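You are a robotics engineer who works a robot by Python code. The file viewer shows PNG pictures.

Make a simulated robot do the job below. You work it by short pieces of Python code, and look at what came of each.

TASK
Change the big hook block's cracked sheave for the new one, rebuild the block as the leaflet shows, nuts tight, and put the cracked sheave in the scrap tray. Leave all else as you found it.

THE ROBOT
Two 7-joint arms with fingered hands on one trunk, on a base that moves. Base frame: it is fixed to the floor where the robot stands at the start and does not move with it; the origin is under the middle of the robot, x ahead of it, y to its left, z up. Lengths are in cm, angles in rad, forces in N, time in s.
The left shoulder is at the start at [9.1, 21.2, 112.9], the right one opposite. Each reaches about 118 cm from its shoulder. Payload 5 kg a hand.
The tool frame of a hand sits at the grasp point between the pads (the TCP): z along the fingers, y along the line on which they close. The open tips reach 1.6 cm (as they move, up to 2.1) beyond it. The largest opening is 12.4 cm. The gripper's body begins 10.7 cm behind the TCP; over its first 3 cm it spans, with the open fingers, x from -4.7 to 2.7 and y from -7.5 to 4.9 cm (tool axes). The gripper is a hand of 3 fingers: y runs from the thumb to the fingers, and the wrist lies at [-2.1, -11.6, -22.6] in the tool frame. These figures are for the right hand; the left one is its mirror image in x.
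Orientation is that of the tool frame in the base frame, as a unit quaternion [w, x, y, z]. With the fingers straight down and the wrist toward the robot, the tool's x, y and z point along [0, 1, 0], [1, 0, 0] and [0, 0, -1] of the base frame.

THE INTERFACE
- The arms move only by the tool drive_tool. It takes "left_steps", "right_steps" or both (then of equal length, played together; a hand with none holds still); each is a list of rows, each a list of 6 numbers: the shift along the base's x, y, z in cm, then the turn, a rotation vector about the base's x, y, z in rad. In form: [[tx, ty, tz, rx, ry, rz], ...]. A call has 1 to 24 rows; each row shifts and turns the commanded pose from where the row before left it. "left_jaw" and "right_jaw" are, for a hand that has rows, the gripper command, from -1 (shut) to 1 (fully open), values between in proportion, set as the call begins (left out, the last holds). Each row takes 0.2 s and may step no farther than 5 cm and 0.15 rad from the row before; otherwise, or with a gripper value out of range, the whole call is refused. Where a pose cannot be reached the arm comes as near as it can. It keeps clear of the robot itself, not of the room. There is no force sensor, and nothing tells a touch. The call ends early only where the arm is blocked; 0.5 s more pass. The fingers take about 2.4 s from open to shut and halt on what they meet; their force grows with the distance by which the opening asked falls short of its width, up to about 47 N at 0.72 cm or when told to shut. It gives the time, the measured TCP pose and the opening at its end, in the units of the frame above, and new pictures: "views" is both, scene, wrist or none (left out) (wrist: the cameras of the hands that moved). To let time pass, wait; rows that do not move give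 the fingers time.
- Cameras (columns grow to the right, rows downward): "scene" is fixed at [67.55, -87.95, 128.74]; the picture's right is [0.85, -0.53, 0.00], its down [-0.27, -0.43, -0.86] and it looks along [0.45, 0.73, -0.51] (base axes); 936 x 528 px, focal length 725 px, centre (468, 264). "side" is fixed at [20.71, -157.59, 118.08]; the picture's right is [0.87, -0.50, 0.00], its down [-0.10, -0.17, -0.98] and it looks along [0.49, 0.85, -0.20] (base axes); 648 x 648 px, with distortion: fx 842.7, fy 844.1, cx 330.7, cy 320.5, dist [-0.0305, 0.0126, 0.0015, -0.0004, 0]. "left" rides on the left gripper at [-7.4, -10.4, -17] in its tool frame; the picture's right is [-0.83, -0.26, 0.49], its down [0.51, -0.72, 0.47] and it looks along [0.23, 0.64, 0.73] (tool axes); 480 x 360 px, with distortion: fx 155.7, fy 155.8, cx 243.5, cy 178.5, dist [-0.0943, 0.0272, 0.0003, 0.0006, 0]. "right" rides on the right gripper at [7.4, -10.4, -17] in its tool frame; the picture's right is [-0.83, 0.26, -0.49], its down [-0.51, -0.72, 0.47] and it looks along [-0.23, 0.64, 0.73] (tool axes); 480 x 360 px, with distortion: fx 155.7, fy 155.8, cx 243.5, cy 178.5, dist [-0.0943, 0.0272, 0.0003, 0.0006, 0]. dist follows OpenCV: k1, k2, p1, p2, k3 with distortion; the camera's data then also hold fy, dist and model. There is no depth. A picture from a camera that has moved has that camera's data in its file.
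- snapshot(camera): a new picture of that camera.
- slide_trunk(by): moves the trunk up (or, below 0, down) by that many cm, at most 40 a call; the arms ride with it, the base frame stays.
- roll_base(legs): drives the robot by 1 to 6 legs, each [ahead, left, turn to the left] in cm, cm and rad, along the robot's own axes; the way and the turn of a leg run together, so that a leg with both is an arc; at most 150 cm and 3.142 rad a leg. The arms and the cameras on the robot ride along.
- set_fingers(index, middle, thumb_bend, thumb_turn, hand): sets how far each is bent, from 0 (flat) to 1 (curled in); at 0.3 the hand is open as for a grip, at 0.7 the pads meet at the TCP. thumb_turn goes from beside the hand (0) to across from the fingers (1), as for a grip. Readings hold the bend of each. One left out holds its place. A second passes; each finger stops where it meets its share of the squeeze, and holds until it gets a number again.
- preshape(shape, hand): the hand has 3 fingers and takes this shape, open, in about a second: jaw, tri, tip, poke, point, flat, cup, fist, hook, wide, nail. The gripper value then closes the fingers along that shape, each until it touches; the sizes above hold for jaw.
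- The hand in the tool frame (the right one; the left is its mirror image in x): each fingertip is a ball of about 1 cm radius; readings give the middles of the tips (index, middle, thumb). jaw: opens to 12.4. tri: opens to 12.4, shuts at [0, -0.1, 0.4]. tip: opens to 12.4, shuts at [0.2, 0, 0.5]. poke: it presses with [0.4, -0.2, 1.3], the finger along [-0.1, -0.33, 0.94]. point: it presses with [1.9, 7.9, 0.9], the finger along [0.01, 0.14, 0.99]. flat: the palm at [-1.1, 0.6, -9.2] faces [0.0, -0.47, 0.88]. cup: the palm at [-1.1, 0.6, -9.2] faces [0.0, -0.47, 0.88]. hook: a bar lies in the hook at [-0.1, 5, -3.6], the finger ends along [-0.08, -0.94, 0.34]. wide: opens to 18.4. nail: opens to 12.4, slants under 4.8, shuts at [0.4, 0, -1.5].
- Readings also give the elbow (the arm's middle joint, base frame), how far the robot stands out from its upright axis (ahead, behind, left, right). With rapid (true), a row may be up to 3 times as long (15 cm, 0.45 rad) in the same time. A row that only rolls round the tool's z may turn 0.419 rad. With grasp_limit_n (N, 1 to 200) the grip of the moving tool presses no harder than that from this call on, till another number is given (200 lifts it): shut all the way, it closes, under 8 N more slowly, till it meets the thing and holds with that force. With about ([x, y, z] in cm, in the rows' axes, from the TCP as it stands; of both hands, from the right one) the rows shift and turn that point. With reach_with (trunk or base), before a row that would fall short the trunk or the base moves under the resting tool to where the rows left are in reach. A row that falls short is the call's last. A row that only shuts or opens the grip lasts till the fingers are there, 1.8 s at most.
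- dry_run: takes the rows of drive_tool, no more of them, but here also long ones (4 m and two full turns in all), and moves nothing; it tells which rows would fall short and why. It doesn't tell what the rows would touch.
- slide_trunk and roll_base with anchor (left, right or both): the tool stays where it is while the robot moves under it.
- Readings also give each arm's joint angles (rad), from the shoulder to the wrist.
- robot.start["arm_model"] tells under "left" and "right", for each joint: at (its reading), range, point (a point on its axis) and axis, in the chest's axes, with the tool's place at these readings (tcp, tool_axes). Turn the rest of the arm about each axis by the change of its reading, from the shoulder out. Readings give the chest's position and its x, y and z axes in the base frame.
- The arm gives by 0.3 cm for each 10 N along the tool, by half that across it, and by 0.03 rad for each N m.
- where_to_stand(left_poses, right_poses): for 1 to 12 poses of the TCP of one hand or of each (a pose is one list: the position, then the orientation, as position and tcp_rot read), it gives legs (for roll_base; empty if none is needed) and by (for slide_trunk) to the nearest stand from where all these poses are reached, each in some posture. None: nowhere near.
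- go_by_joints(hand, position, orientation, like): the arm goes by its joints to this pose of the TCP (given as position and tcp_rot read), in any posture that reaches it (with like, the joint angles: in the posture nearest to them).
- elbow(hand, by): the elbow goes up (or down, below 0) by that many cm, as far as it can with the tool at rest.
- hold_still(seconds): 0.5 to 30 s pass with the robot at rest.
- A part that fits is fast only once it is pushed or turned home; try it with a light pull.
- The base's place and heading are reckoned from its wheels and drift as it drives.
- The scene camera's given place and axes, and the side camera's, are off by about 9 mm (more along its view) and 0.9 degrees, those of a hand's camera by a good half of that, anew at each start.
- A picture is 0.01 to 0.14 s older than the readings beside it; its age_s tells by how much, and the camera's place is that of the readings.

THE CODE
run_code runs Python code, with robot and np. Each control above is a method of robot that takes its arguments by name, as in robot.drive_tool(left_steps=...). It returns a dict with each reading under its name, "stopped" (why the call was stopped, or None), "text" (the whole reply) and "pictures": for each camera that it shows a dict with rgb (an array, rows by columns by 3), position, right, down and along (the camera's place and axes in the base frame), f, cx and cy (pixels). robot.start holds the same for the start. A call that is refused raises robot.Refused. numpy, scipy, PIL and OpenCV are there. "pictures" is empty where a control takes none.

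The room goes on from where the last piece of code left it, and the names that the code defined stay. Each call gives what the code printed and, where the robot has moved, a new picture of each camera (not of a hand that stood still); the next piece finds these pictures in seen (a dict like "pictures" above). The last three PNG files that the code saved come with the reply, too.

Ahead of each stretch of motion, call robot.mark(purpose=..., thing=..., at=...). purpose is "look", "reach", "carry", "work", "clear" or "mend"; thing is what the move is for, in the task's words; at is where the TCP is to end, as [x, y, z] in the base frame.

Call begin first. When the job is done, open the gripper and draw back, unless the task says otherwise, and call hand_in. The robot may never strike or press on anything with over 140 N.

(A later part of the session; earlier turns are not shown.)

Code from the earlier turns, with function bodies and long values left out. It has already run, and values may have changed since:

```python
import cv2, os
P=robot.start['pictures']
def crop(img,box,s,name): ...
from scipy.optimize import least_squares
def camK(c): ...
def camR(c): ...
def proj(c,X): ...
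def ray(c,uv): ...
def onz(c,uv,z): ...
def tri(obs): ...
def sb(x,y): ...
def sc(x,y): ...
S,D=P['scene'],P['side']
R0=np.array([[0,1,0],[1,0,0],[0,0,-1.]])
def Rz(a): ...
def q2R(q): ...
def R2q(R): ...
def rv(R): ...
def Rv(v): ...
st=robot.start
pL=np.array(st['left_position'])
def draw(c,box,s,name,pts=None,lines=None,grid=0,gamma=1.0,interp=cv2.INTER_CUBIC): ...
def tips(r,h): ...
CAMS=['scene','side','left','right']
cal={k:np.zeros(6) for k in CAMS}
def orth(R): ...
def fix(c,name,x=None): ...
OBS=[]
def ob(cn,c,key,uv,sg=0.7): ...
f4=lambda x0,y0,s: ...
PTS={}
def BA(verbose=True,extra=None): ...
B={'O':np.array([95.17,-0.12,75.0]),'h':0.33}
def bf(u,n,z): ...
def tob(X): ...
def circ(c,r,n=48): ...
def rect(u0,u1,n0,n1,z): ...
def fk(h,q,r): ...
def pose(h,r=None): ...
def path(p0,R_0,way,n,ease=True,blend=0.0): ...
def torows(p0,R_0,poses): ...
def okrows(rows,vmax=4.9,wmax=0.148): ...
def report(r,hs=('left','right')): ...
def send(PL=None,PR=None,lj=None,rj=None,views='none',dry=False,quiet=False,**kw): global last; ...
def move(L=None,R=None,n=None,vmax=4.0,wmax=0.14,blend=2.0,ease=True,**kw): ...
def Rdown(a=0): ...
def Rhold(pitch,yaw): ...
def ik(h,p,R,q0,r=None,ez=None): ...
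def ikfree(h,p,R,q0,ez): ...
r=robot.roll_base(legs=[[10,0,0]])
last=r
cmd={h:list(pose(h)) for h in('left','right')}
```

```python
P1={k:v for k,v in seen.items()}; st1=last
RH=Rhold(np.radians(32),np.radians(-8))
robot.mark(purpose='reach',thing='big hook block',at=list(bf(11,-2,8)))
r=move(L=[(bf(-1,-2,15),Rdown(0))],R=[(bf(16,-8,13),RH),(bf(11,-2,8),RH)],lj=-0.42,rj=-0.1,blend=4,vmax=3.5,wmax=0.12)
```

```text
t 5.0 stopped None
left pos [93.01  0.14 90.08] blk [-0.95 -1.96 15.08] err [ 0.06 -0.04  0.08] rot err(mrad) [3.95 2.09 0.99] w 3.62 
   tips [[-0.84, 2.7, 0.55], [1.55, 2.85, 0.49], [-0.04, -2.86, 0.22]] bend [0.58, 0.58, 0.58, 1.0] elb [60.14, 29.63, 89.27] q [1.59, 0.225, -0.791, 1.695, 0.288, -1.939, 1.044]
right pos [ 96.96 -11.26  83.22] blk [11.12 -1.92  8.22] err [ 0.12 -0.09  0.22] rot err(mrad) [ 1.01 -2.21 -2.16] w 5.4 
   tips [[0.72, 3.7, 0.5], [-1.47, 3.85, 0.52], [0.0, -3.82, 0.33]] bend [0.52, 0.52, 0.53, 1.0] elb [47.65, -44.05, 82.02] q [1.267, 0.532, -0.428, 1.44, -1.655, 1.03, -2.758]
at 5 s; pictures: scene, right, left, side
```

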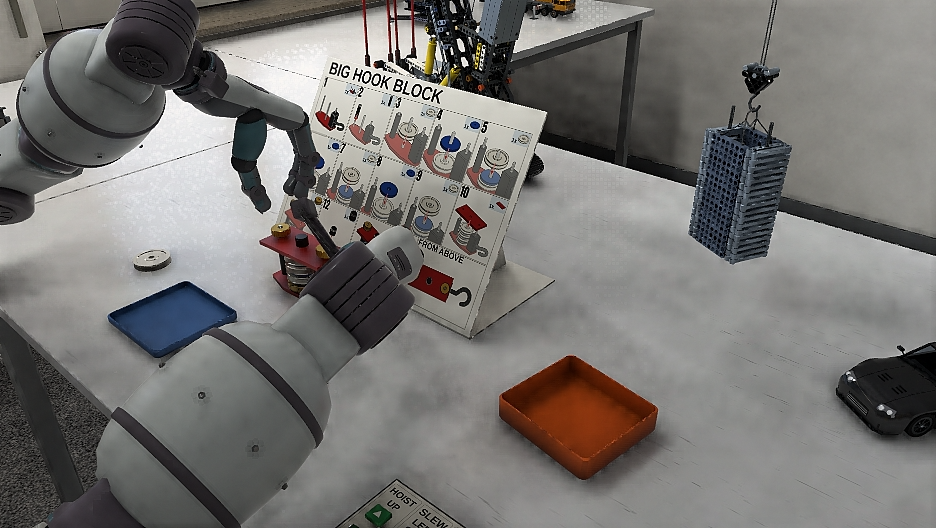

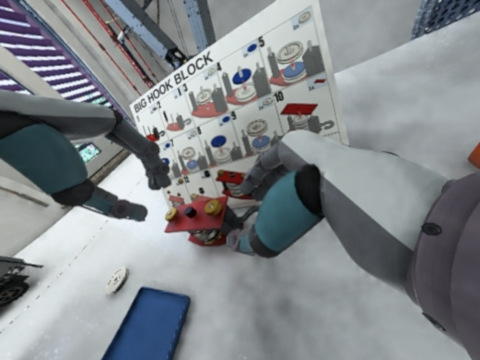

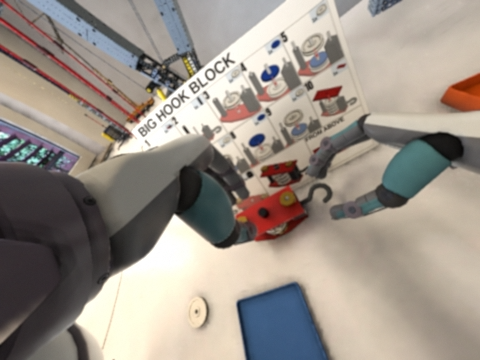

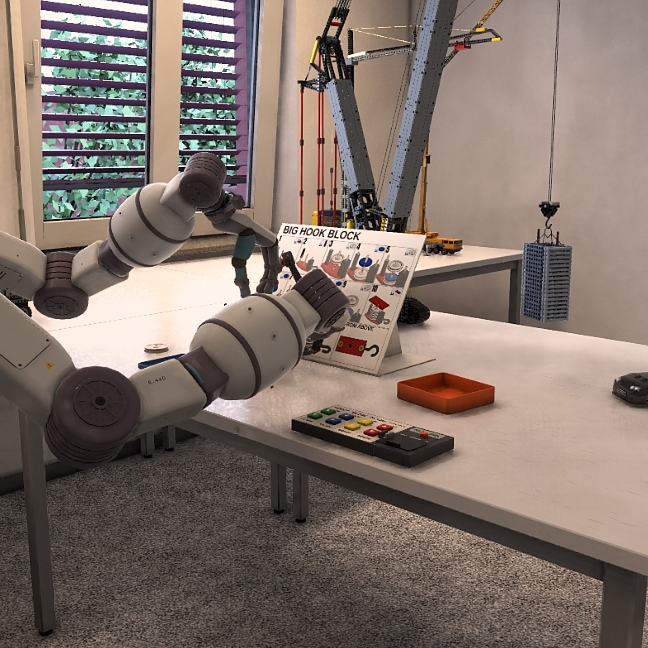

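```python
P2={k:v for k,v in seen.items()}; st2=last
def gray(c): 
    return np.asarray(c['rgb']).astype(np.float32)
REF=cv2.GaussianBlur(gray(S),(0,0),0.6)
# leaflet plane: n.x = d
Q=np.array([PTS[k] for k in ['b4','b6','b7','b8','b9','cap12','fa','lbl','lbr','ltl','ltr']]); c0=Q.mean(0); nrm=np.linalg.svd(Q-c0)[2][2]; nrm*=np.sign(nrm[2])
PL0={'c':c0,'n':nrm}; e1=np.cross(nrm,[0,0,1.]);e1/=np.linalg.norm(e1);e2=np.cross(nrm,e1); plx=np.zeros(3)
def plane(x=None):
    x=plx if x is None else x
    n=PL0['n']+x[0]*e1+x[1]*e2; n/=np.linalg.norm(n); return PL0['c']+x[2]*PL0['n'],n
def onplane(c,uv,pl):
    v=np.atleast_2d(ray(c,uv)); o=c['position']; return o+v*(((pl[0]-o)@pl[1])/(v@pl[1]))[:,None]
refmask=np.zeros(REF.shape[:2],np.uint8)
cv2.fillPoly(refmask,[np.array([(330,59),(544,113),(468,333),(378,291),(372,278),(352,276),(352,248),(330,238),(300,226),(280,220)],np.int32)],1)
def leafmatch(c,pose_c,half=7,step=8,rad=3,thr=0.88,blur=0.9):
    """c picture, pose_c corrected camera. returns (ref uv, picture uv, ncc)"""
    H,W=c['rgb'].shape[:2]; ss=2
    yy,xx=np.mgrid[0:H*ss,0:W*ss]; uv=np.c_[(xx.ravel()+.5)/ss-.5,(yy.ravel()+.5)/ss-.5]
    K,d=camK(pose_c); p=cv2.undistortPoints(uv.reshape(-1,1,2),K,d).reshape(-1,2)
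    v=np.c_[p,np.ones(len(p))]@camR(pose_c); pl=plane(); t=((pl[0]-pose_c['position'])@pl[1])/(v@pl[1])
    X=pose_c['position']+v*t[:,None]; Sf=fix(S,'scene'); m=proj(Sf,X).astype(np.float32); m[t<0]=-100
    mx,my=m[:,0].reshape(H*ss,W*ss),m[:,1].reshape(H*ss,W*ss)
    ren=cv2.remap(REF,mx,my,cv2.INTER_LINEAR); ok=cv2.remap(refmask,mx,my,cv2.INTER_NEAREST)
    ren=cv2.GaussianBlur(ren,(0,0),blur*ss); img=cv2.resize(gray(c),None,fx=ss,fy=ss,interpolation=cv2.INTER_CUBIC)
    out=[];h=half*ss;R=rad*ss
    for y in range(h+R,H*ss-h-R,step*ss):
        for x in range(h+R,W*ss-h-R,step*ss):
            if not ok[y,x] or ok[y-h:y+h+1,x-h:x+h+1].min()==0: continue
            T=ren[y-h:y+h+1,x-h:x+h+1]; g=T.mean(2); gy,gx=np.gradient(g)
            ev=np.linalg.eigvalsh([[np.mean(gx*gx),np.mean(gx*gy)],[np.mean(gx*gy),np.mean(gy*gy)]])
            if ev[0]<4: continue
            M=cv2.matchTemplate(img[y-h-R:y+h+R+1,x-h-R:x+h+R+1],T,cv2.TM_CCOEFF_NORMED)
            j,i=np.unravel_index(M.argmax(),M.shape)
            if M[j,i]<thr or min(i,j)==0 or max(i,j)==2*R: continue
            g1=np.array([(M[j,i+1]-M[j,i-1])/2,(M[j+1,i]-M[j-1,i])/2]); hxy=(M[j+1,i+1]+M[j-1,i-1]-M[j+1,i-1]-M[j-1,i+1])/4
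            Hs=np.array([[M[j,i+1]-2*M[j,i]+M[j,i-1],hxy],[hxy,M[j+1,i]-2*M[j,i]+M[j-1,i]]]); dd=-np.linalg.solve(Hs,g1)
            if np.abs(dd).max()>1: continue
            XX=X[y*W*ss+x]
            out.append(np.r_[mx[y,x],my[y,x],proj(pose_c,XX)[0]+(np.array([i-R,j-R])+dd)/ss,M[j,i]])
    return np.array(out).reshape(-1,5)
VIEWS=[]
def addview(cn,c,pre=False):
    v={'cn':cn,'c':c,'pre':pre,'x':np.zeros(6)}; v['m']=leafmatch(c,fix(c,cn),blur=0.5 if cn=='side' else 0.9,rad=4)
    VIEWS.append(v); e=v['m'][:,2:4]-proj(fix(c,cn),onplane(fix(S,'scene'),v['m'][:,:2],plane())) if len(v['m'])>1 else np.zeros((1,2))
    print(cn,len(v['m']),e.mean(0),e.std(0)); return v
addview('side',D)
for PP,pre in((P,True),(P1,False),(P2,False)):
    for cn in('left','right'): addview(cn,PP[cn],pre)
lines=[rect(-6.2,6.2,-2.8,2.8,6.5),circ(bf(0,0,7.8),0.85),circ(bf(-4.8,0,7.8),1.3),circ(bf(4.8,0,7.8),1.3),circ(bf(10.6,0,3.2),2.2)]
tp=np.r_[tips(last,'left'),tips(last,'right')]
draw(fix(P2['left'],'left'),(200,130,400,260),6,'a.png',lines=lines,pts=tp,gamma=0.7)
draw(fix(P2['right'],'right'),(120,140,300,270),6,'b.png',lines=lines,pts=tp,gamma=0.7)
draw(fix(P2['scene'],'scene'),(220,100,430,310),5,'c.png',lines=lines,pts=np.r_[tp,[P2['right']['position'],P2['left']['position']]],gamma=0.7)
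```

```text
side 196 [ 0.13 -0.12] [0.12 0.14]
left 123 [ 0.19 -0.64] [0.14 0.17]
right 136 [0.11 0.17] [0.1  0.08]
left 178 [ 0.23 -0.74] [0.11 0.2 ]
right 191 [0.21 0.3 ] [0.14 0.12]
left 261 [ 0.92 -1.28] [0.18 0.14]
right 260 [-0.59 -0.59] [0.18 0.41]
at 5 s; pictures: a.png, b.png, c.png
```

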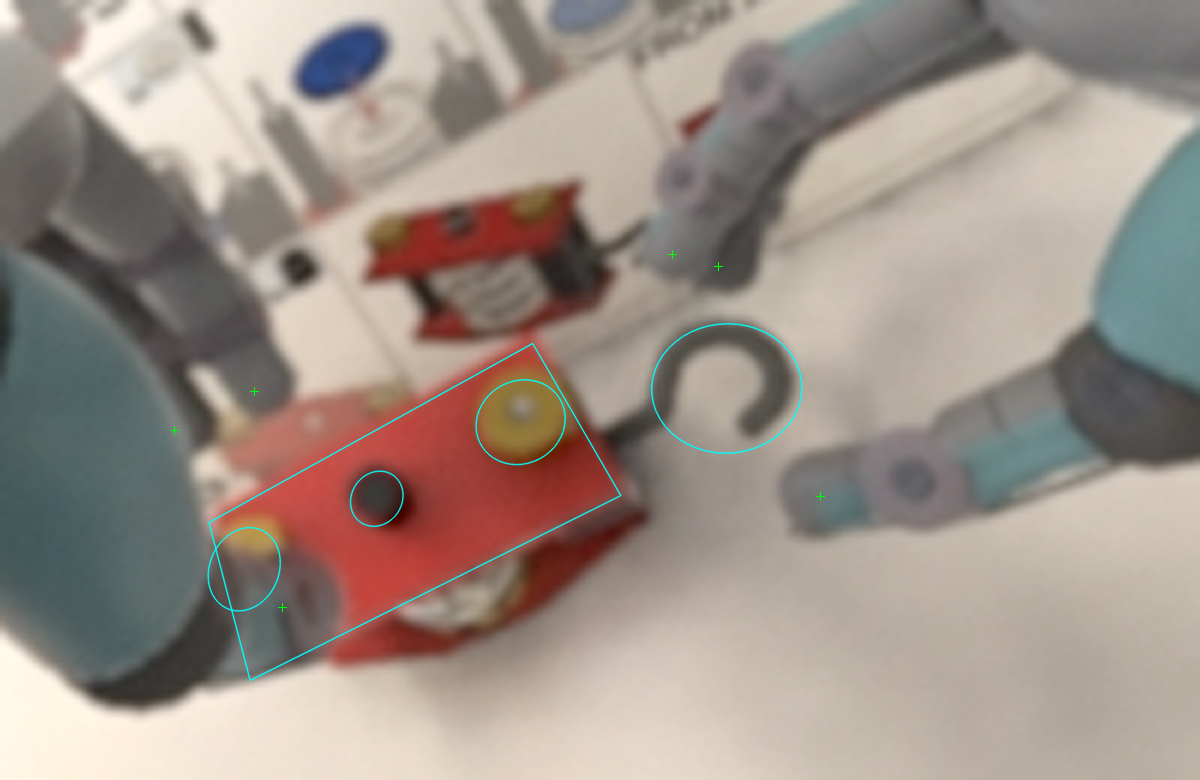

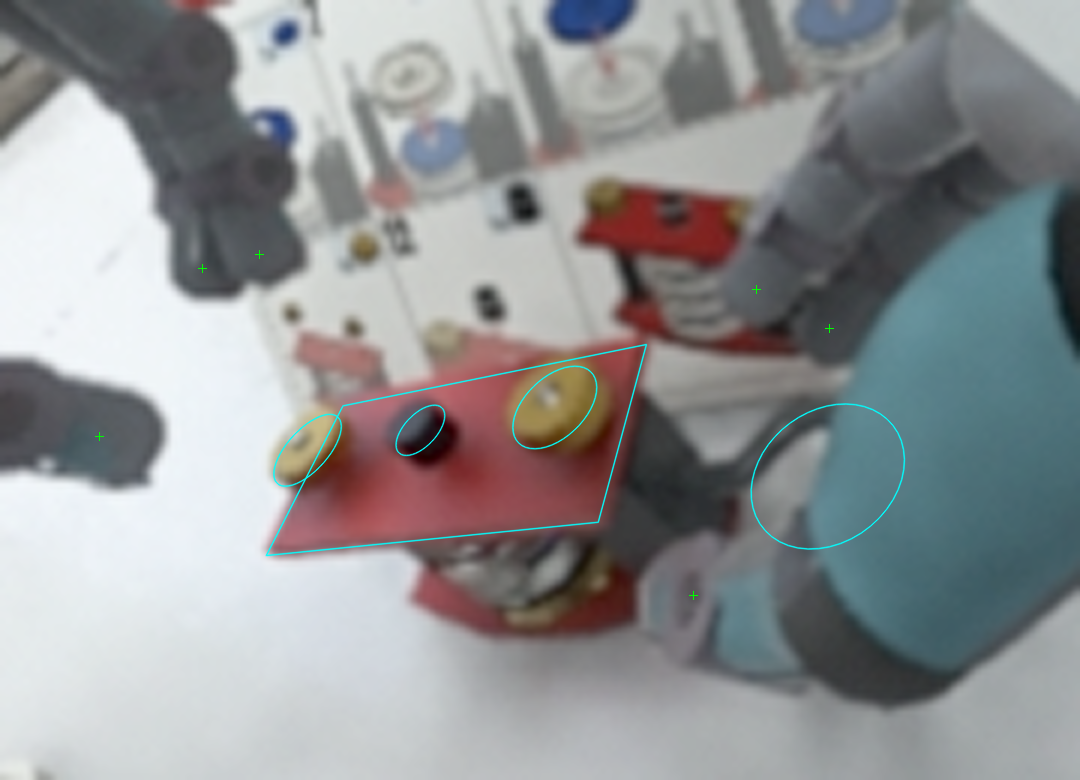

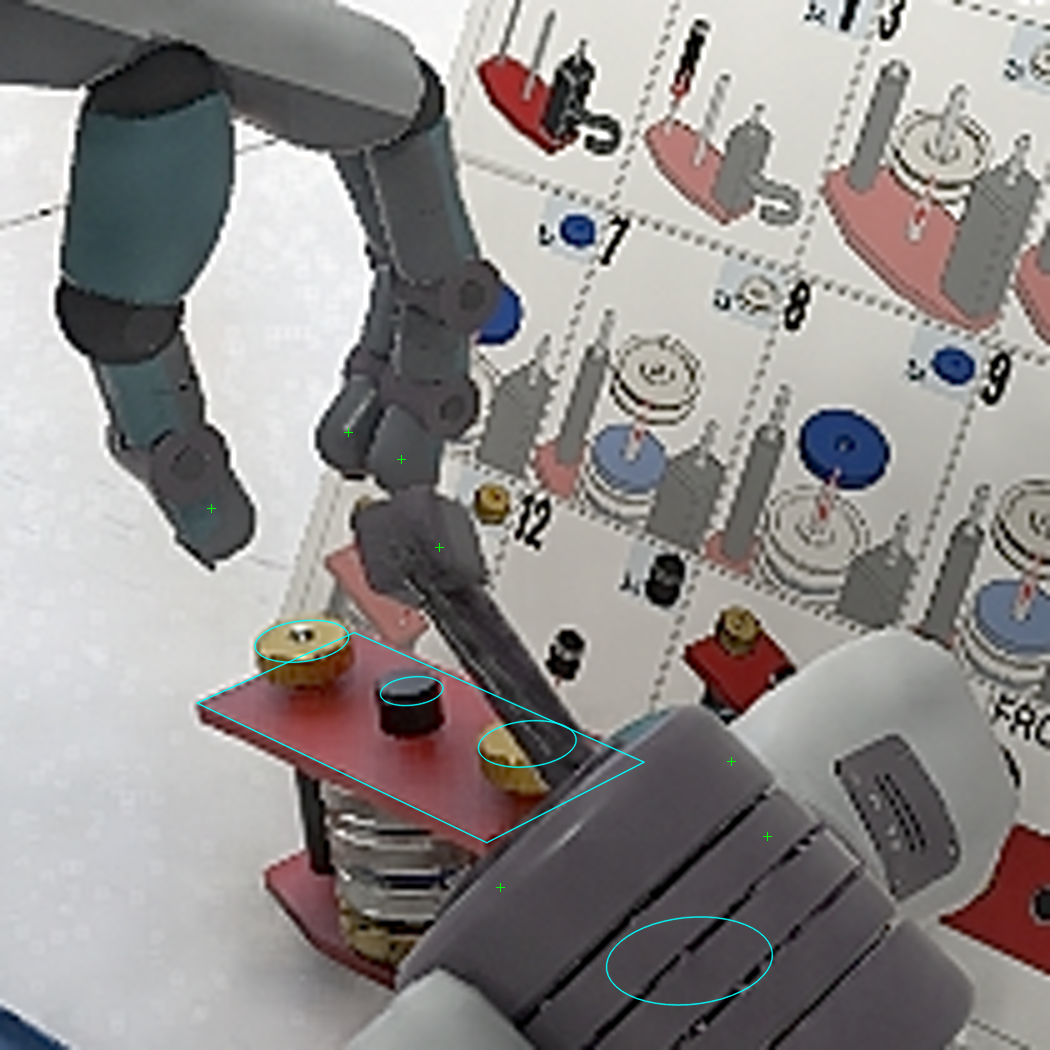

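```python
from scipy.sparse import lil_matrix
def vcam(v,cs=None,x=None,drift=None):
    c=fix(v['c'],v['cn'],None if cs is None else cs[v['cn']])
    x=v['x'] if x is None else x
    if v['cn'] in('scene','side'): return c
    R=camR(c); piv=c['position']+20*R[2]; dR=Rv(x[3:])
    c['position']=piv+dR@(c['position']-piv)+x[:3]; R=R@dR.T
    if v['pre']:
        d=DR if drift is None else drift; dR=Rz(d[2]); c['position']=dR@c['position']+[d[0],d[1],0]; R=R@dR.T
    c['right'],c['down'],c['along']=R; return c
DR=np.zeros(3)
def viewof(c):
    for v in VIEWS:
        if v['c'] is c: return v
def BA2(verbose=True):
    global plx,DR
    keys=sorted({o[2] for o in OBS if isinstance(o[2],str)}); idx={k:i for i,k in enumerate(keys)}
    for k in keys:
        if k not in PTS: PTS[k]=tri([(fix(o[1],o[0]),o[3]) for o in OBS if isinstance(o[2],str) and o[2]==k])[0]
    nv=len(VIEWS); o1=30; o2=o1+6*nv
    groups={}
    for o in OBS: groups.setdefault(id(o[1]),[]).append(o)
    vi={id(v['c']):i for i,v in enumerate(VIEWS)}
    refs=[]
    for v in VIEWS:
        m=v['m']; m=m[::max(1,len(m)//70)]; K,d=camK(S); refs.append((m,np.c_[(m[:,0]-K[0,2])/K[0,0],(m[:,1]-K[1,2])/K[1,1],np.ones(len(m))]))
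    def res(x,det=False):
        cs={n:x[6*i:6*i+6] for i,n in enumerate(CAMS)}; pl=plane(x[24:27]); dr=x[27:30]; X=x[o2:].reshape(-1,3); out=[];dd=[]
        Sf=fix(S,'scene',cs['scene']); cams=[vcam(v,cs,x[o1+6*i:o1+6*i+6],dr) for i,v in enumerate(VIEWS)]
        for (m,rays),c in zip(refs,cams):
            if len(m)==0: continue
            v=rays@camR(Sf); XX=Sf['position']+v*(((pl[0]-Sf['position'])@pl[1])/(v@pl[1]))[:,None]
            e=proj(c,XX)-m[:,2:4]; out.append(e.ravel()/0.25)
            if det: print('  view rms',e.std(0),end='')
        for g in groups.values():
            c=cams[vi[id(g[0][1])]] if id(g[0][1]) in vi else fix(g[0][1],g[0][0],cs[g[0][0]])
            XX=np.array([X[idx[o[2]]] if isinstance(o[2],str) else o[2] for o in g])
            e=proj(c,XX)-np.array([o[3] for o in g]); out.append((e/np.array([o[4] for o in g])[:,None]).ravel())
            if det: dd+=[(o,ee) for o,ee in zip(g,e)]
        for n in CAMS:
            k=1 if n in('scene','side') else 0.55
            out.append(cs[n]/(k*np.array([.7,.7,1.2,.013,.013,.013])))
        out.append(dr/[0.2,0.2,0.002]); out.append((x[o1:o2].reshape(-1,6)/[.07,.07,.07,.002,.002,.002]).ravel())
        return dd if det else np.concatenate(out)
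    x0=np.r_[np.concatenate([cal[n] for n in CAMS]),plx,DR,np.concatenate([v['x'] for v in VIEWS]),np.concatenate([PTS[k] for k in keys])]
    s=least_squares(res,x0,loss='soft_l1',f_scale=2,x_scale='jac',max_nfev=15)
    for i,n in enumerate(CAMS): cal[n]=s.x[6*i:6*i+6].copy()
    plx=s.x[24:27].copy(); DR=s.x[27:30].copy()
    for i,v in enumerate(VIEWS): v['x']=s.x[o1+6*i:o1+6*i+6].copy()
    for k in keys: PTS[k]=s.x[o2+3*idx[k]:o2+3+3*idx[k]].copy()
    sd=np.sqrt(np.diag(np.linalg.pinv(s.jac.T@s.jac)))
    if verbose:
        for i,n in enumerate(CAMS): print(n,cal[n][:3],np.degrees(cal[n][3:]),'sd',sd[6*i:6*i+3],np.degrees(sd[6*i+3:6*i+6]))
        print('drift',DR*[1,1,1000])
        for v in VIEWS: print(v['cn'],v['x']*[1,1,1,1e3,1e3,1e3])
        for k in keys:
            if k[0] not in 'bfl' or k[:2] in('bc','lb'): print(k,PTS[k],tob(PTS[k]),sd[o2+3*idx[k]:o2+3+3*idx[k]])
        for o,e in res(s.x,True):
            if np.abs(e).max()>2*o[4]: print('big',o[0],o[2],e)
    print('cost',s.cost,len(s.fun))
l2=f4(200,130,6); r2=f4(120,140,6); s2=f4(220,100,5)
ob('left',P2['left'],'nutR',l2(522,406),.4); ob('left',P2['left'],'cap',l2(381,497),.5); ob('left',P2['left'],'pc2',l2(626,487),.6); ob('left',P2['left'],'pc3',l2(538,330),.6); ob('left',P2['left'],'new',(198.3,312.3),.6)
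ob('right',P2['right'],'nutR',r2(551,395),.4); ob('right',P2['right'],'nutL',r2(303,441),.4); ob('right',P2['right'],'cap',r2(424,434),.5); ob('right',P2['right'],'pc1',r2(264,553),.6); ob('right',P2['right'],'pc2',r2(600,522),.7)
ob('scene',S,'new',(152.5,257.5),.7)
tL,tR=tips(st2,'left'),tips(st2,'right')
ob('scene',S,tL[2],s2(212,518),1);ob('scene',S,tL[0],s2(403,457),1);ob('scene',S,tL[1],s2(350,441),1)
ob('right',P2['right'],tL[2],r2(108,432),1);ob('right',P2['right'],tL[0],r2(262,250),1);ob('right',P2['right'],tL[1],r2(208,260),1)
ob('left',P2['left'],tR[2],l2(822,494),1);ob('left',P2['left'],tR[0],l2(675,250),1)
import time; t0=time.time(); BA2(); print(time.time()-t0)
```

```text
scene [ 0.16 -1.51 -0.39] [0.41 0.12 0.26] sd [0.15 0.16 0.15] [0.1  0.09 0.1 ]
side [ 0.12 -0.22  1.38] [-0.03 -0.02 -0.16] sd [0.24 0.27 0.27] [0.09 0.08 0.11]
left [-0.22  0.06 -0.66] [ 0.3   0.31 -0.32] sd [0.09 0.09 0.08] [0.13 0.13 0.1 ]
right [-0.05  0.1   0.28] [-0.31  0.47 -0.22] sd [0.08 0.08 0.09] [0.12 0.12 0.1 ]
drift [ 0.08 -0.06 -0.01]
side [-0. -0. -0.  0. -0. -0.]
left [ 0.02 -0.02 -0.02  0.78 -0.36 -0.14]
right [-0.01  0.01 -0.01  0.52  0.49  1.21]
left [-0.02 -0.03 -0.   -1.17  0.07  0.04]
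right [ 0.02  0.03 -0.03  0.88  0.02 -1.15]
left [-0.02  0.05  0.03 -0.4  -0.02 -0.04]
right [-0.   -0.06 -0.02 -2.37 -0.39 -0.54]
bc1 [91.62  4.98 75.12] [-5.98 -1.7   0.12] [0.1  0.13 0.11]
bc2 [95.64 -6.74 75.1 ] [ 6.41 -1.7   0.1 ] [0.09 0.13 0.11]
cap [95.08 -0.06 82.54] [-0.09 -0.07  7.54] [0.07 0.1  0.09]
cap12 [101.58   4.94  80.11] [-2.71  7.71  5.11] [0.11 0.14 0.12]
hk [138.36 -36.33 107.46] [48.25 29.13 32.46] [0.61 0.47 0.24]
lbl [95.63 16.42 75.22] [-15.5    5.79   0.22] [0.15 0.16 0.14]
lbr [107.99 -23.62  75.33] [26.39  4.52  0.33] [0.1  0.11 0.11]
new [77.58 18.95 75.92] [-23.74 -10.46   0.92] [0.1  0.16 0.13]
nutL [93.61  4.32 83.2 ] [-4.71 -0.04  8.2 ] [0.08 0.12 0.09]
nutR [96.72 -4.8  83.29] [ 4.93 -0.05  8.29] [0.07 0.08 0.09]
or_fl [114.36 -35.92  78.  ] [40.09  6.56  3.  ] [0.18 0.18 0.17]
pc1 [90.44  4.74 81.61] [-6.13 -2.9   6.61] [0.08 0.12 0.1 ]
pc2 [94.46 -7.08 81.81] [ 6.35 -2.93  6.81] [0.07 0.09 0.09]
pc3 [99.81 -5.27 81.88] [6.38 2.72 6.88] [0.1  0.13 0.12]
tr_fl [80.18  8.84 76.08] [-13.34 -11.27   1.08] [0.16 0.18 0.18]
tr_fr [83.98 -3.03 76.16] [ -0.87 -11.53   1.16] [0.12 0.17 0.15]
tr_nl [69.33  5.6  75.93] [-13.79 -22.59   0.93] [0.1  0.14 0.14]
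tr_nr [73.05 -6.45 76.02] [ -1.18 -22.98   1.02] [0.1  0.13 0.12]
  view rms [0.06 0.06]  view rms [0.09 0.11]  view rms [0.09 0.08]  view rms [0.1 0.1]  view rms [0.12 0.1 ]  view rms [0.13 0.13]  view rms [0.11 0.11]big side or_fl [-1.68  0.16]
big side [76.6  28.78 91.11] [2.36 1.39]
big left [62.3  29.68 91.32] [ 0.06 -3.34]
big right pc2 [0.21 1.32]
big left new [-1.48 -0.95]
cost 161.19390000510913 1749
1.851632833480835
at 5 s; pictures: none, as the robot has not moved
```

```python
B['O']=np.array([95.16,-0.24,75.15])
Sf=fix(S,'scene')
for pit,yw in((32,-5),(27,-5),(24,-8)):
    RH=Rhold(np.radians(pit),np.radians(yw)); p=bf(4.8,0,3.7)
    q,e,pts=ik('right',p,RH,np.array(last['right_joint angles']))
    cam=p+RH@[7.4,-10.4,-17]
    print(pit,yw,q,round(e,2),'elbow',pts[3],'wrist',pts[5],proj(Sf,pts[5]),'cam',tob(cam),proj(Sf,cam))
q=np.array(last['right_joint angles']); pts=fk('right',q,last)[2]; print('now wrist',pts[5],proj(Sf,pts[5]),proj(Sf,P2['right']['position']))
print(proj(Sf,[bf(-4.8,0,8),bf(0,0,8),bf(4.8,0,8),bf(0,0,0.5)]))
```

```text
32 -5 [ 1.26  0.44 -0.48  1.39 -1.68  1.   -2.81] 0.0 elbow [ 48.84 -40.15  80.42] wrist [ 90.34 -27.23  89.  ] [[344.76 302.03]] cam [ 14.35 -11.28  18.98] [[294.44 224.56]]
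27 -5 [ 1.24  0.42 -0.44  1.35 -1.61  1.   -2.85] 0.0 elbow [ 48.38 -39.28  79.52] wrist [ 90.54 -28.01  87.19] [[351.03 319.45]] cam [ 15.64 -11.39  18.01] [[302.33 236.25]]
24 -8 [ 1.21  0.42 -0.42  1.38 -1.61  0.95 -2.81] 0.0 elbow [ 47.2  -39.19  78.47] wrist [ 89.41 -28.06  86.08] [[342.13 331.74]] cam [ 15.75 -12.04  17.37] [[298.99 243.93]]
now wrist [ 89.28 -33.31  93.2 ] [[356.41 297.9 ]] [[307.34 210.46]]
[[279.94 226.86]
 [301.92 236.84]
 [325.09 247.35]
 [308.09 283.01]]
at 5 s; pictures: none, as the robot has not moved
```

```python
RH=Rhold(np.radians(30),np.radians(-5))
robot.mark(purpose='reach',thing='big hook block',at=list(bf(4.8,0,3.6)))
r=move(R=[(bf(8.7,-0.1,6.0),RH),(bf(7.6,0,3.8),RH),(bf(4.8,0,3.6),RH)],rj=-0.24,n=10,blend=0.8)
def snap(cn): return robot.snapshot(camera=cn)['pictures'][cn]
cL=snap('left'); cR=snap('right')
def blines(): return [rect(-6.25,6.3,-2.8,2.8,6.6),rect(3.6,6,-1.6,1.6,0.5),circ(bf(-.2,0,7.9),0.85),circ(bf(-4.8,0,7.9),1.3),circ(bf(4.8,0,7.9),1.3)]
tp=np.r_[tips(last,'left'),tips(last,'right')]; print(tob(tp))
draw(fix(cL,'left'),(220,140,380,250),7,'a.png',lines=blines(),pts=tp,gamma=0.7)
draw(fix(cR,'right'),(150,130,310,250),7,'b.png',lines=blines(),pts=tp,gamma=0.7)
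```

```text
t 7.4 stopped None
right pos [96.65 -4.86 78.89] blk [ 4.85 -0.09  3.74] err [-0.07 -0.08  0.14] rot err(mrad) [-1.22 -0.7  -0.73] w 4.69 
   tips [[0.81, 3.28, 0.55], [-1.48, 3.29, 0.6], [0.02, -3.52, 0.4]] bend [0.55, 0.55, 0.55, 1.0] elb [48.48, -39.88, 79.83] q [1.251, 0.435, -0.461, 1.381, -1.663, 1.004, -2.824]
[[-0.22  0.78 14.37]
 [-2.61  0.93 14.44]
 [-1.02 -4.78 14.72]
 [ 4.26  3.26  4.17]
 [ 5.36  3.17  2.16]
 [ 4.19 -3.56  3.56]]
at 7 s; pictures: scene, right, side, a.png, b.png
```

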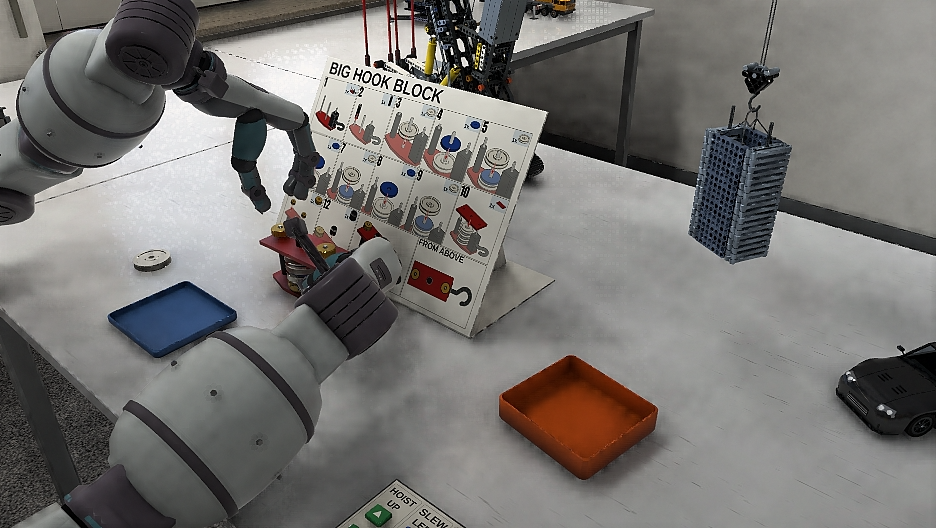

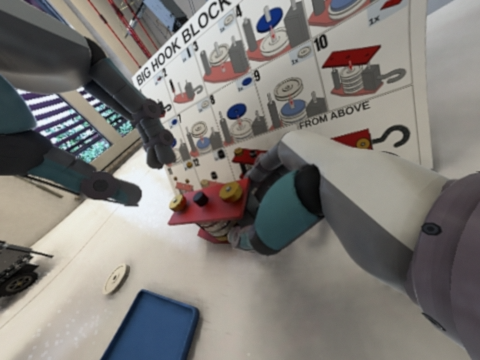

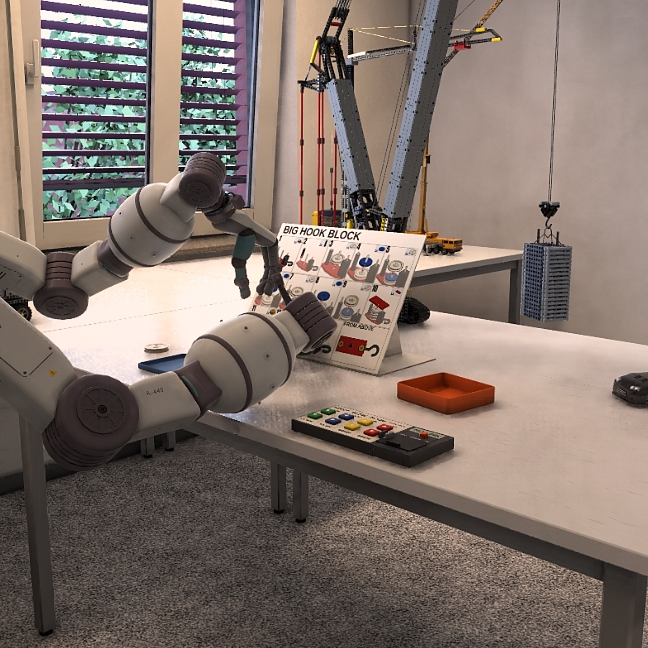

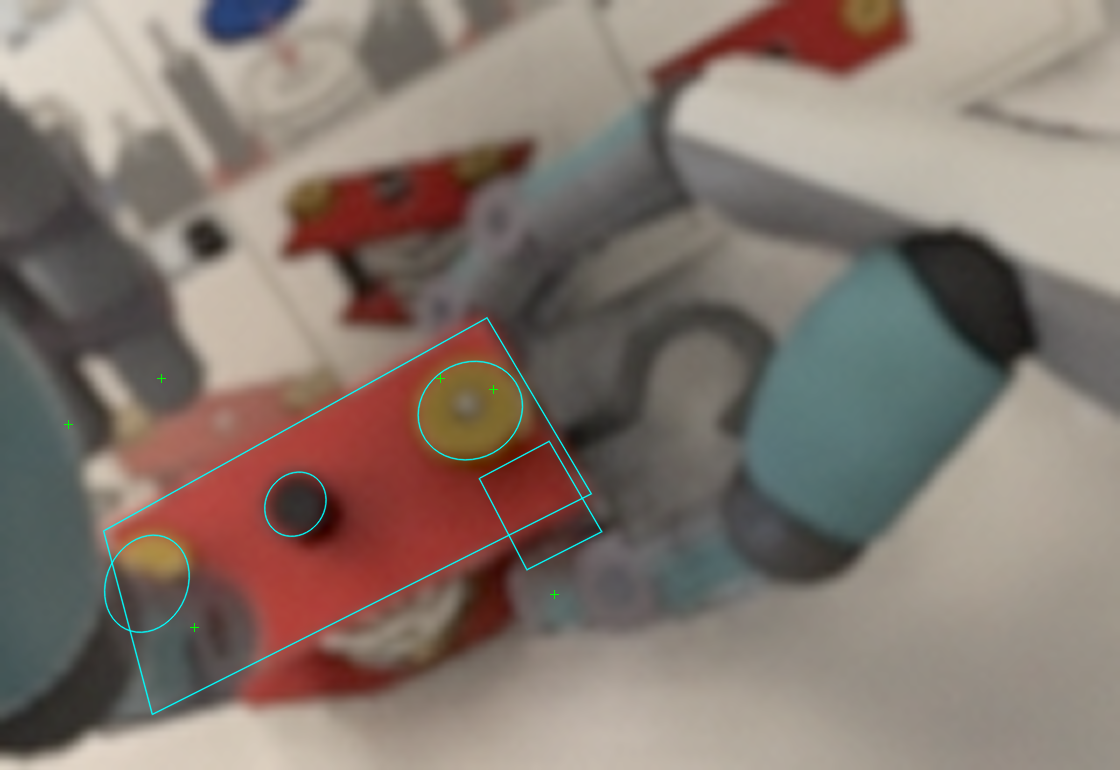

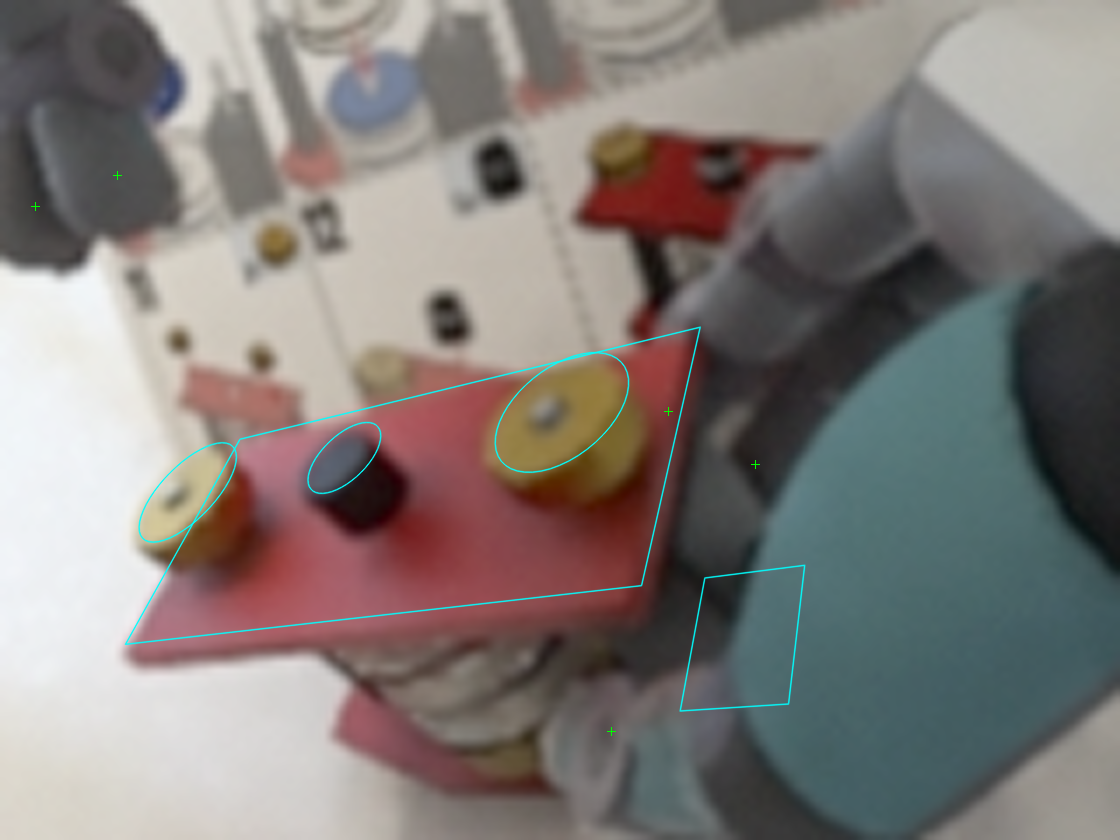

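```python
def shiftof(a,b,box,rad=5):
    x0,y0,x1,y1=box; A=gray(a);Bm=gray(b)
    M=cv2.matchTemplate(Bm[y0-rad:y1+rad,x0-rad:x1+rad],A[y0:y1,x0:x1],cv2.TM_CCOEFF_NORMED)
    j,i=np.unravel_index(M.argmax(),M.shape)
    if min(i,j)==0 or max(i,j)==2*rad: return np.array([i-rad,j-rad]),M.max()
    g1=np.array([(M[j,i+1]-M[j,i-1])/2,(M[j+1,i]-M[j-1,i])/2]); hxy=(M[j+1,i+1]+M[j-1,i-1]-M[j+1,i-1]-M[j-1,i+1])/4
    Hs=np.array([[M[j,i+1]-2*M[j,i]+M[j,i-1],hxy],[hxy,M[j+1,i]-2*M[j,i]+M[j-1,i]]])
    return np.array([i-rad,j-rad])-np.linalg.solve(Hs,g1),round(float(M.max()),3)
def leafcheck(c):
    for box in[(480,115,540,190),(330,58,400,100),(420,270,480,320),(500,355,660,470),(105,280,240,330)]: print(box,*shiftof(S,c,box))
leafcheck(seen['scene']); print(shiftof(S,seen['scene'],(256,222,282,250)))
leafcheck(P2['scene'])
```

```text
(480, 115, 540, 190) [ 0.27 -0.1 ] 0.9
(330, 58, 400, 100) [ 0.13 -0.03] 0.942
(420, 270, 480, 320) [ 0.47 -0.32] 0.914
(500, 355, 660, 470) [-0.02 -0.  ] 0.996
(105, 280, 240, 330) [0.15 0.09] 0.668
(array([0.01, 0.02]), 0.976)
(480, 115, 540, 190) [ 0.01 -0.  ] 0.998
(330, 58, 400, 100) [ 0. -0.] 0.999
(420, 270, 480, 320) [ 0. -0.] 0.997
(500, 355, 660, 470) [-0.02  0.03] 0.993
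(105, 280, 240, 330) [0.08 0.01] 0.678
at 7 s; pictures: none, as the robot has not moved
```

```python
def grip(h,val,limit=None,n=1,**kw):
    a={}
    if limit: a['grasp_limit_n']=limit
    PP=[tuple(cmd[h])]*n
    return send(PL=PP,lj=val,**a,**kw) if h=='left' else send(PR=PP,rj=val,**a,**kw)
robot.mark(purpose='work',thing='big hook block (hold it by its beam)',at=list(cmd['right'][0]))
r=grip('right',-1,limit=35)
cL=snap('left'); cR=snap('right'); cS=snap('scene')
tp=np.r_[tips(last,'left'),tips(last,'right')]; print(tob(tp))
leafcheck(cS); print(shiftof(S,cS,(256,222,282,250)))
draw(fix(cL,'left'),(220,140,380,250),7,'a.png',lines=blines(),pts=tp,gamma=0.7)
draw(fix(cR,'right'),(150,130,310,250),7,'b.png',lines=blines(),pts=tp,gamma=0.7)
```

```text
t 9.3 stopped None
right pos [96.66 -4.8  78.84] blk [ 4.8  -0.06  3.69] err [-0.06 -0.02  0.09] rot err(mrad) [-4.09  6.87  5.34] w 2.5 
   tips [[0.89, 2.1, 0.39], [-1.5, 2.29, 0.36], [0.02, -2.25, 0.32]] bend [0.63, 0.62, 0.62, 1.0] elb [48.47, -39.79, 79.96] q [1.253, 0.433, -0.463, 1.375, -1.658, 1.009, -2.822]
[[-0.22  0.79 14.37]
 [-2.61  0.94 14.44]
 [-1.01 -4.77 14.72]
 [ 4.19  2.1   4.25]
 [ 5.43  2.18  2.19]
 [ 4.33 -2.28  3.56]]
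(480, 115, 540, 190) [ 0.27 -0.1 ] 0.899
(330, 58, 400, 100) [ 0.13 -0.03] 0.943
(420, 270, 480, 320) [ 0.47 -0.32] 0.914
(500, 355, 660, 470) [-0.02 -0.  ] 0.996
(105, 280, 240, 330) [0.14 0.08] 0.67
(array([-0.07, -0.13]), 0.95)
at 9 s; pictures: scene, right, side, a.png, b.png
```

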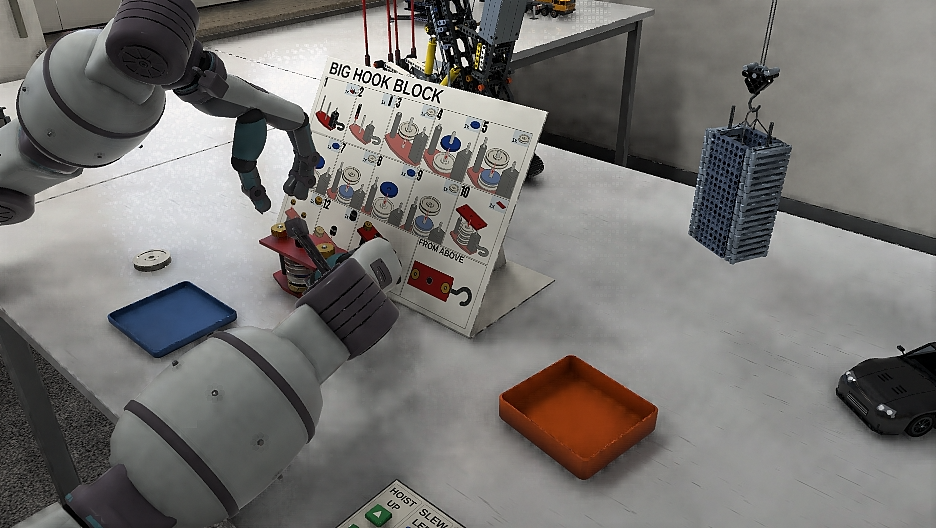

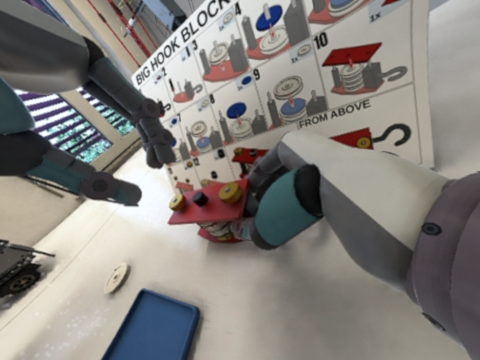

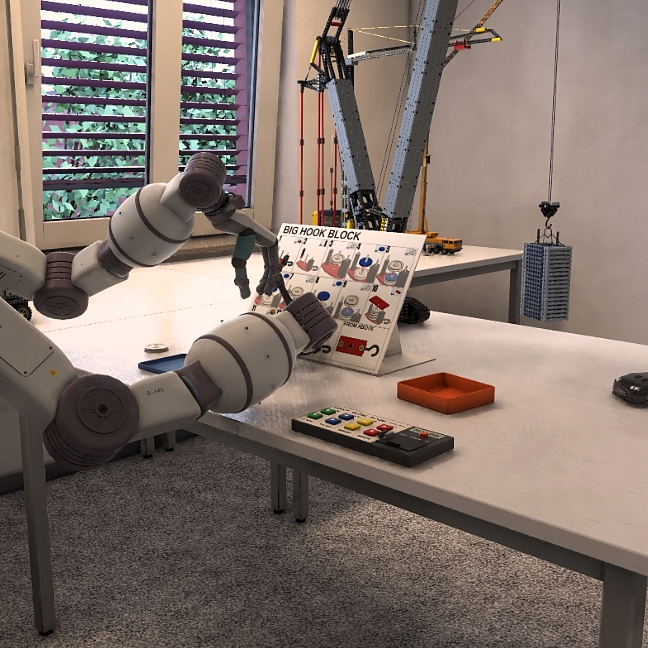

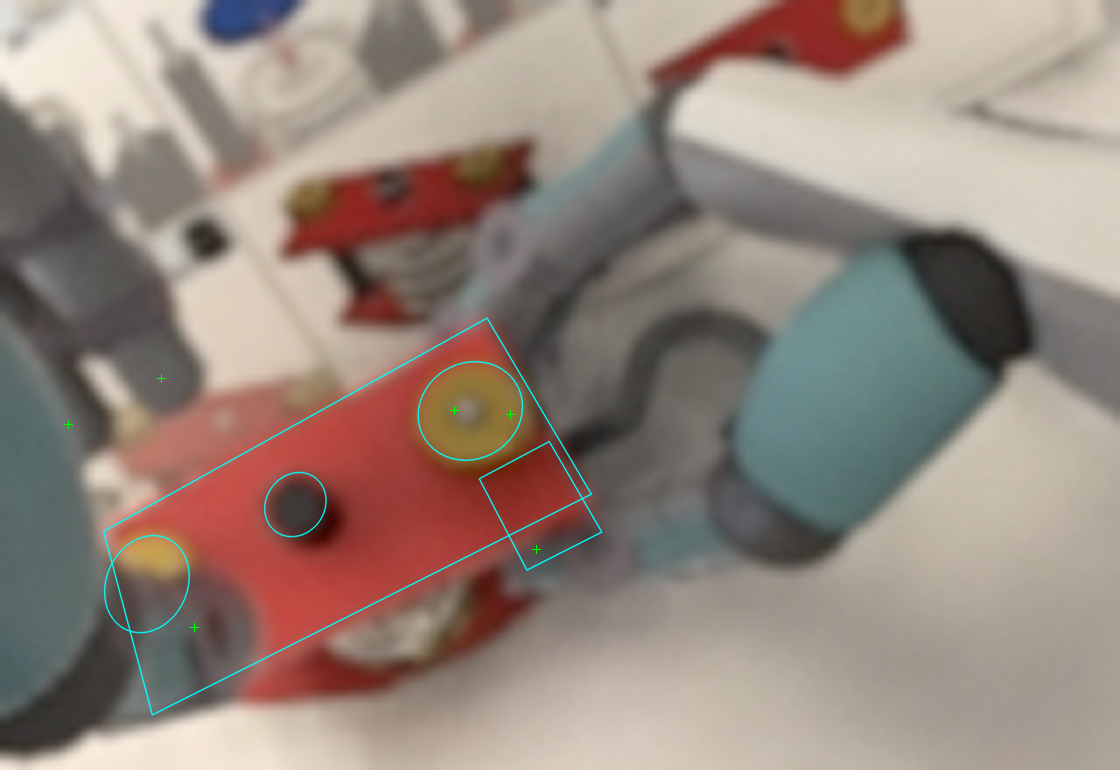

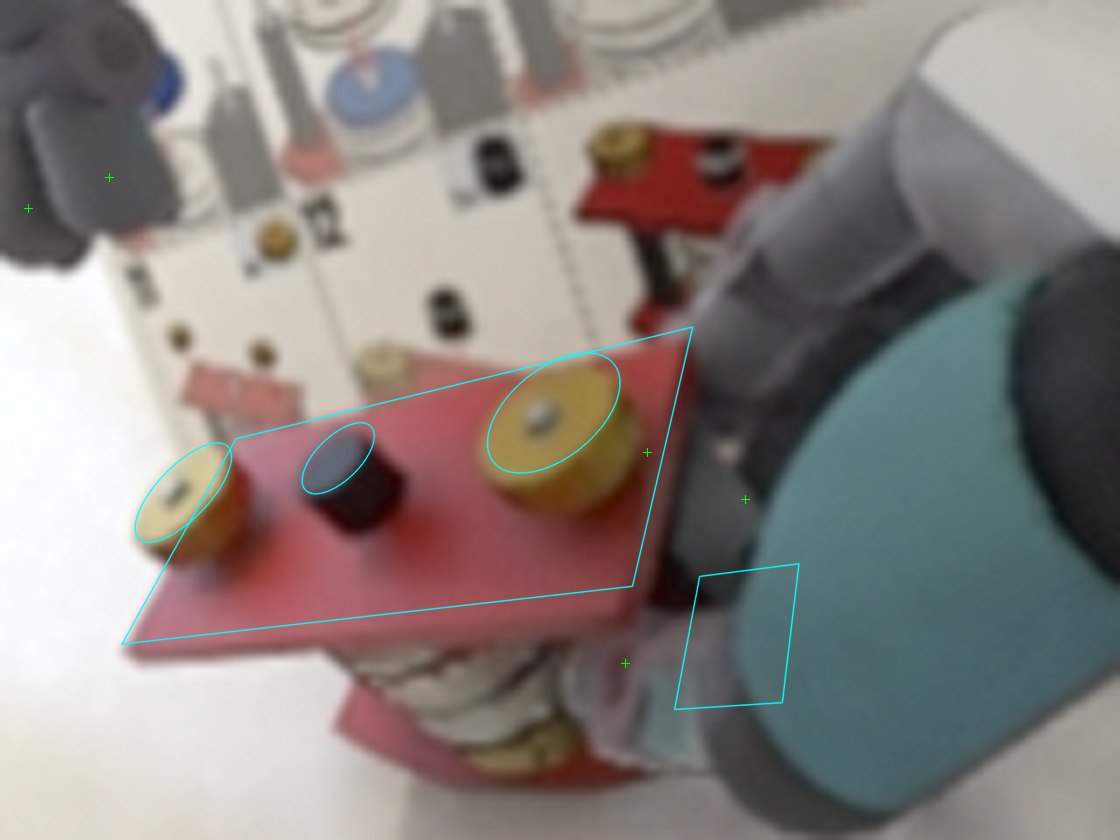

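```python
# leaflet's small slide, from the cameras that stood still
LM=np.zeros(3); LC=np.array([102.,-3,0])
def lmove(X,lm=None):
    lm=LM if lm is None else lm
    return (X-LC)@Rz(lm[2]).T+LC+[lm[0],lm[1],0]
def leafX(m): return onplane(fix(S,'scene'),m[:,:2],plane())
cD=snap('side'); vL2=viewof(P2['left'])
sets=[(fix(cS,'scene'),leafmatch(cS,fix(cS,'scene'),blur=0.3)),(fix(cD,'side'),leafmatch(cD,fix(cD,'side'),blur=0.5)),(vcam(vL2),leafmatch(cL,vcam(vL2)))]
f=lambda x:np.concatenate([(proj(c,lmove(leafX(m),x))-m[:,2:4]).ravel() for c,m in sets])
s=least_squares(f,np.zeros(3),loss='soft_l1',f_scale=0.2); LM=s.x; print('leaflet moved',LM*[1,1,1000],[len(m) for c,m in sets],s.fun.std())
def locate(c,cn,verbose=True):
    v={'cn':cn,'c':c,'pre':False,'x':np.zeros(6)}; m=leafmatch(c,vcam(v),rad=4,step=9)
    if len(m)<12: 
        print('few matches',len(m)); return vcam(v)
    X=lmove(leafX(m))
    f=lambda x:np.r_[(proj(vcam(v,x=x),X)-m[:,2:4]).ravel()/0.3,x/[.08,.08,.08,.003,.003,.003]]
    s=least_squares(f,np.zeros(6),loss='soft_l1'); v['x']=s.x; v['m']=m; v['post']=True
    if verbose: print(cn,'n',len(m),'corr',s.x*[1,1,1,1e3,1e3,1e3],'rms',(s.fun[:-6]*0.3).std().round(2))
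    o=vcam(v); o['view']=v; return o
kL=locate(cL,'left'); kR=locate(cR,'right')
from scipy.ndimage import map_coordinates
def chan(c,kind):
    g=gray(c); 
    if kind=='red': return g[...,0]-g[...,1]
    if kind=='yel': return g[...,1]-g[...,2]
    if kind=='R': return g[...,0]
    if kind=='G': return g[...,1]
    if kind=='blue': return g[...,2]-g[...,0]
    return g.mean(2)
def edges(c,X,kind,sign=0,rad=2.5,thr=4):
    """X: polyline samples; returns index, measured point, normal. sign: of gradient along normal (left of the way)"""
    uv=proj(c,X); t=np.gradient(uv,axis=0); t/=np.linalg.norm(t,axis=1)[:,None]+1e-9; nn=np.c_[t[:,1],-t[:,0]]
    I=cv2.GaussianBlur(chan(c,kind),(0,0),0.5); ss=np.arange(-rad-.5,rad+.51,0.1); out=[]
    for i in range(len(X)):
        q=uv[i]+ss[:,None]*nn[i]; pr=np.mean([map_coordinates(I,[(q+k*t[i])[:,1],(q+k*t[i])[:,0]],order=1) for k in(-.5,0,.5)],0)
        g=(pr[10:]-pr[:-10]); g=np.abs(g) if sign==0 else g*sign; j=g.argmax()
        if g[j]<thr or j in(0,len(g)-1): continue
        w=np.clip(g-0.7*g[j],0,None); lo=j;hi=j
        while lo>0 and w[lo-1]>0: lo-=1
        while hi<len(g)-1 and w[hi+1]>0: hi+=1
        sj=(w[lo:hi+1]@ss[5:-5][lo:hi+1])/w[lo:hi+1].sum()
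        out.append((i,uv[i]+sj*nn[i],nn[i]))
    return out
draw(kL,(225,175,325,250),11,'a.png',gamma=0.7,grid=10)
draw(kR,(160,170,260,250),11,'b.png',gamma=0.7,grid=10)
draw(fix(cS,'scene'),(250,210,350,305),11,'c.png',gamma=0.7,grid=10)
```

```text
leaflet moved [0.09 0.07 1.31] [193, 147, 266] 0.17989578090660388
left n 211 corr [-0.03  0.06  0.04 -0.88  1.06  0.41] rms 0.13
right n 277 corr [ 0.15  0.12  0.06 -1.19 -2.21  0.03] rms 0.14
at 9 s; pictures: a.png, b.png, c.png
```

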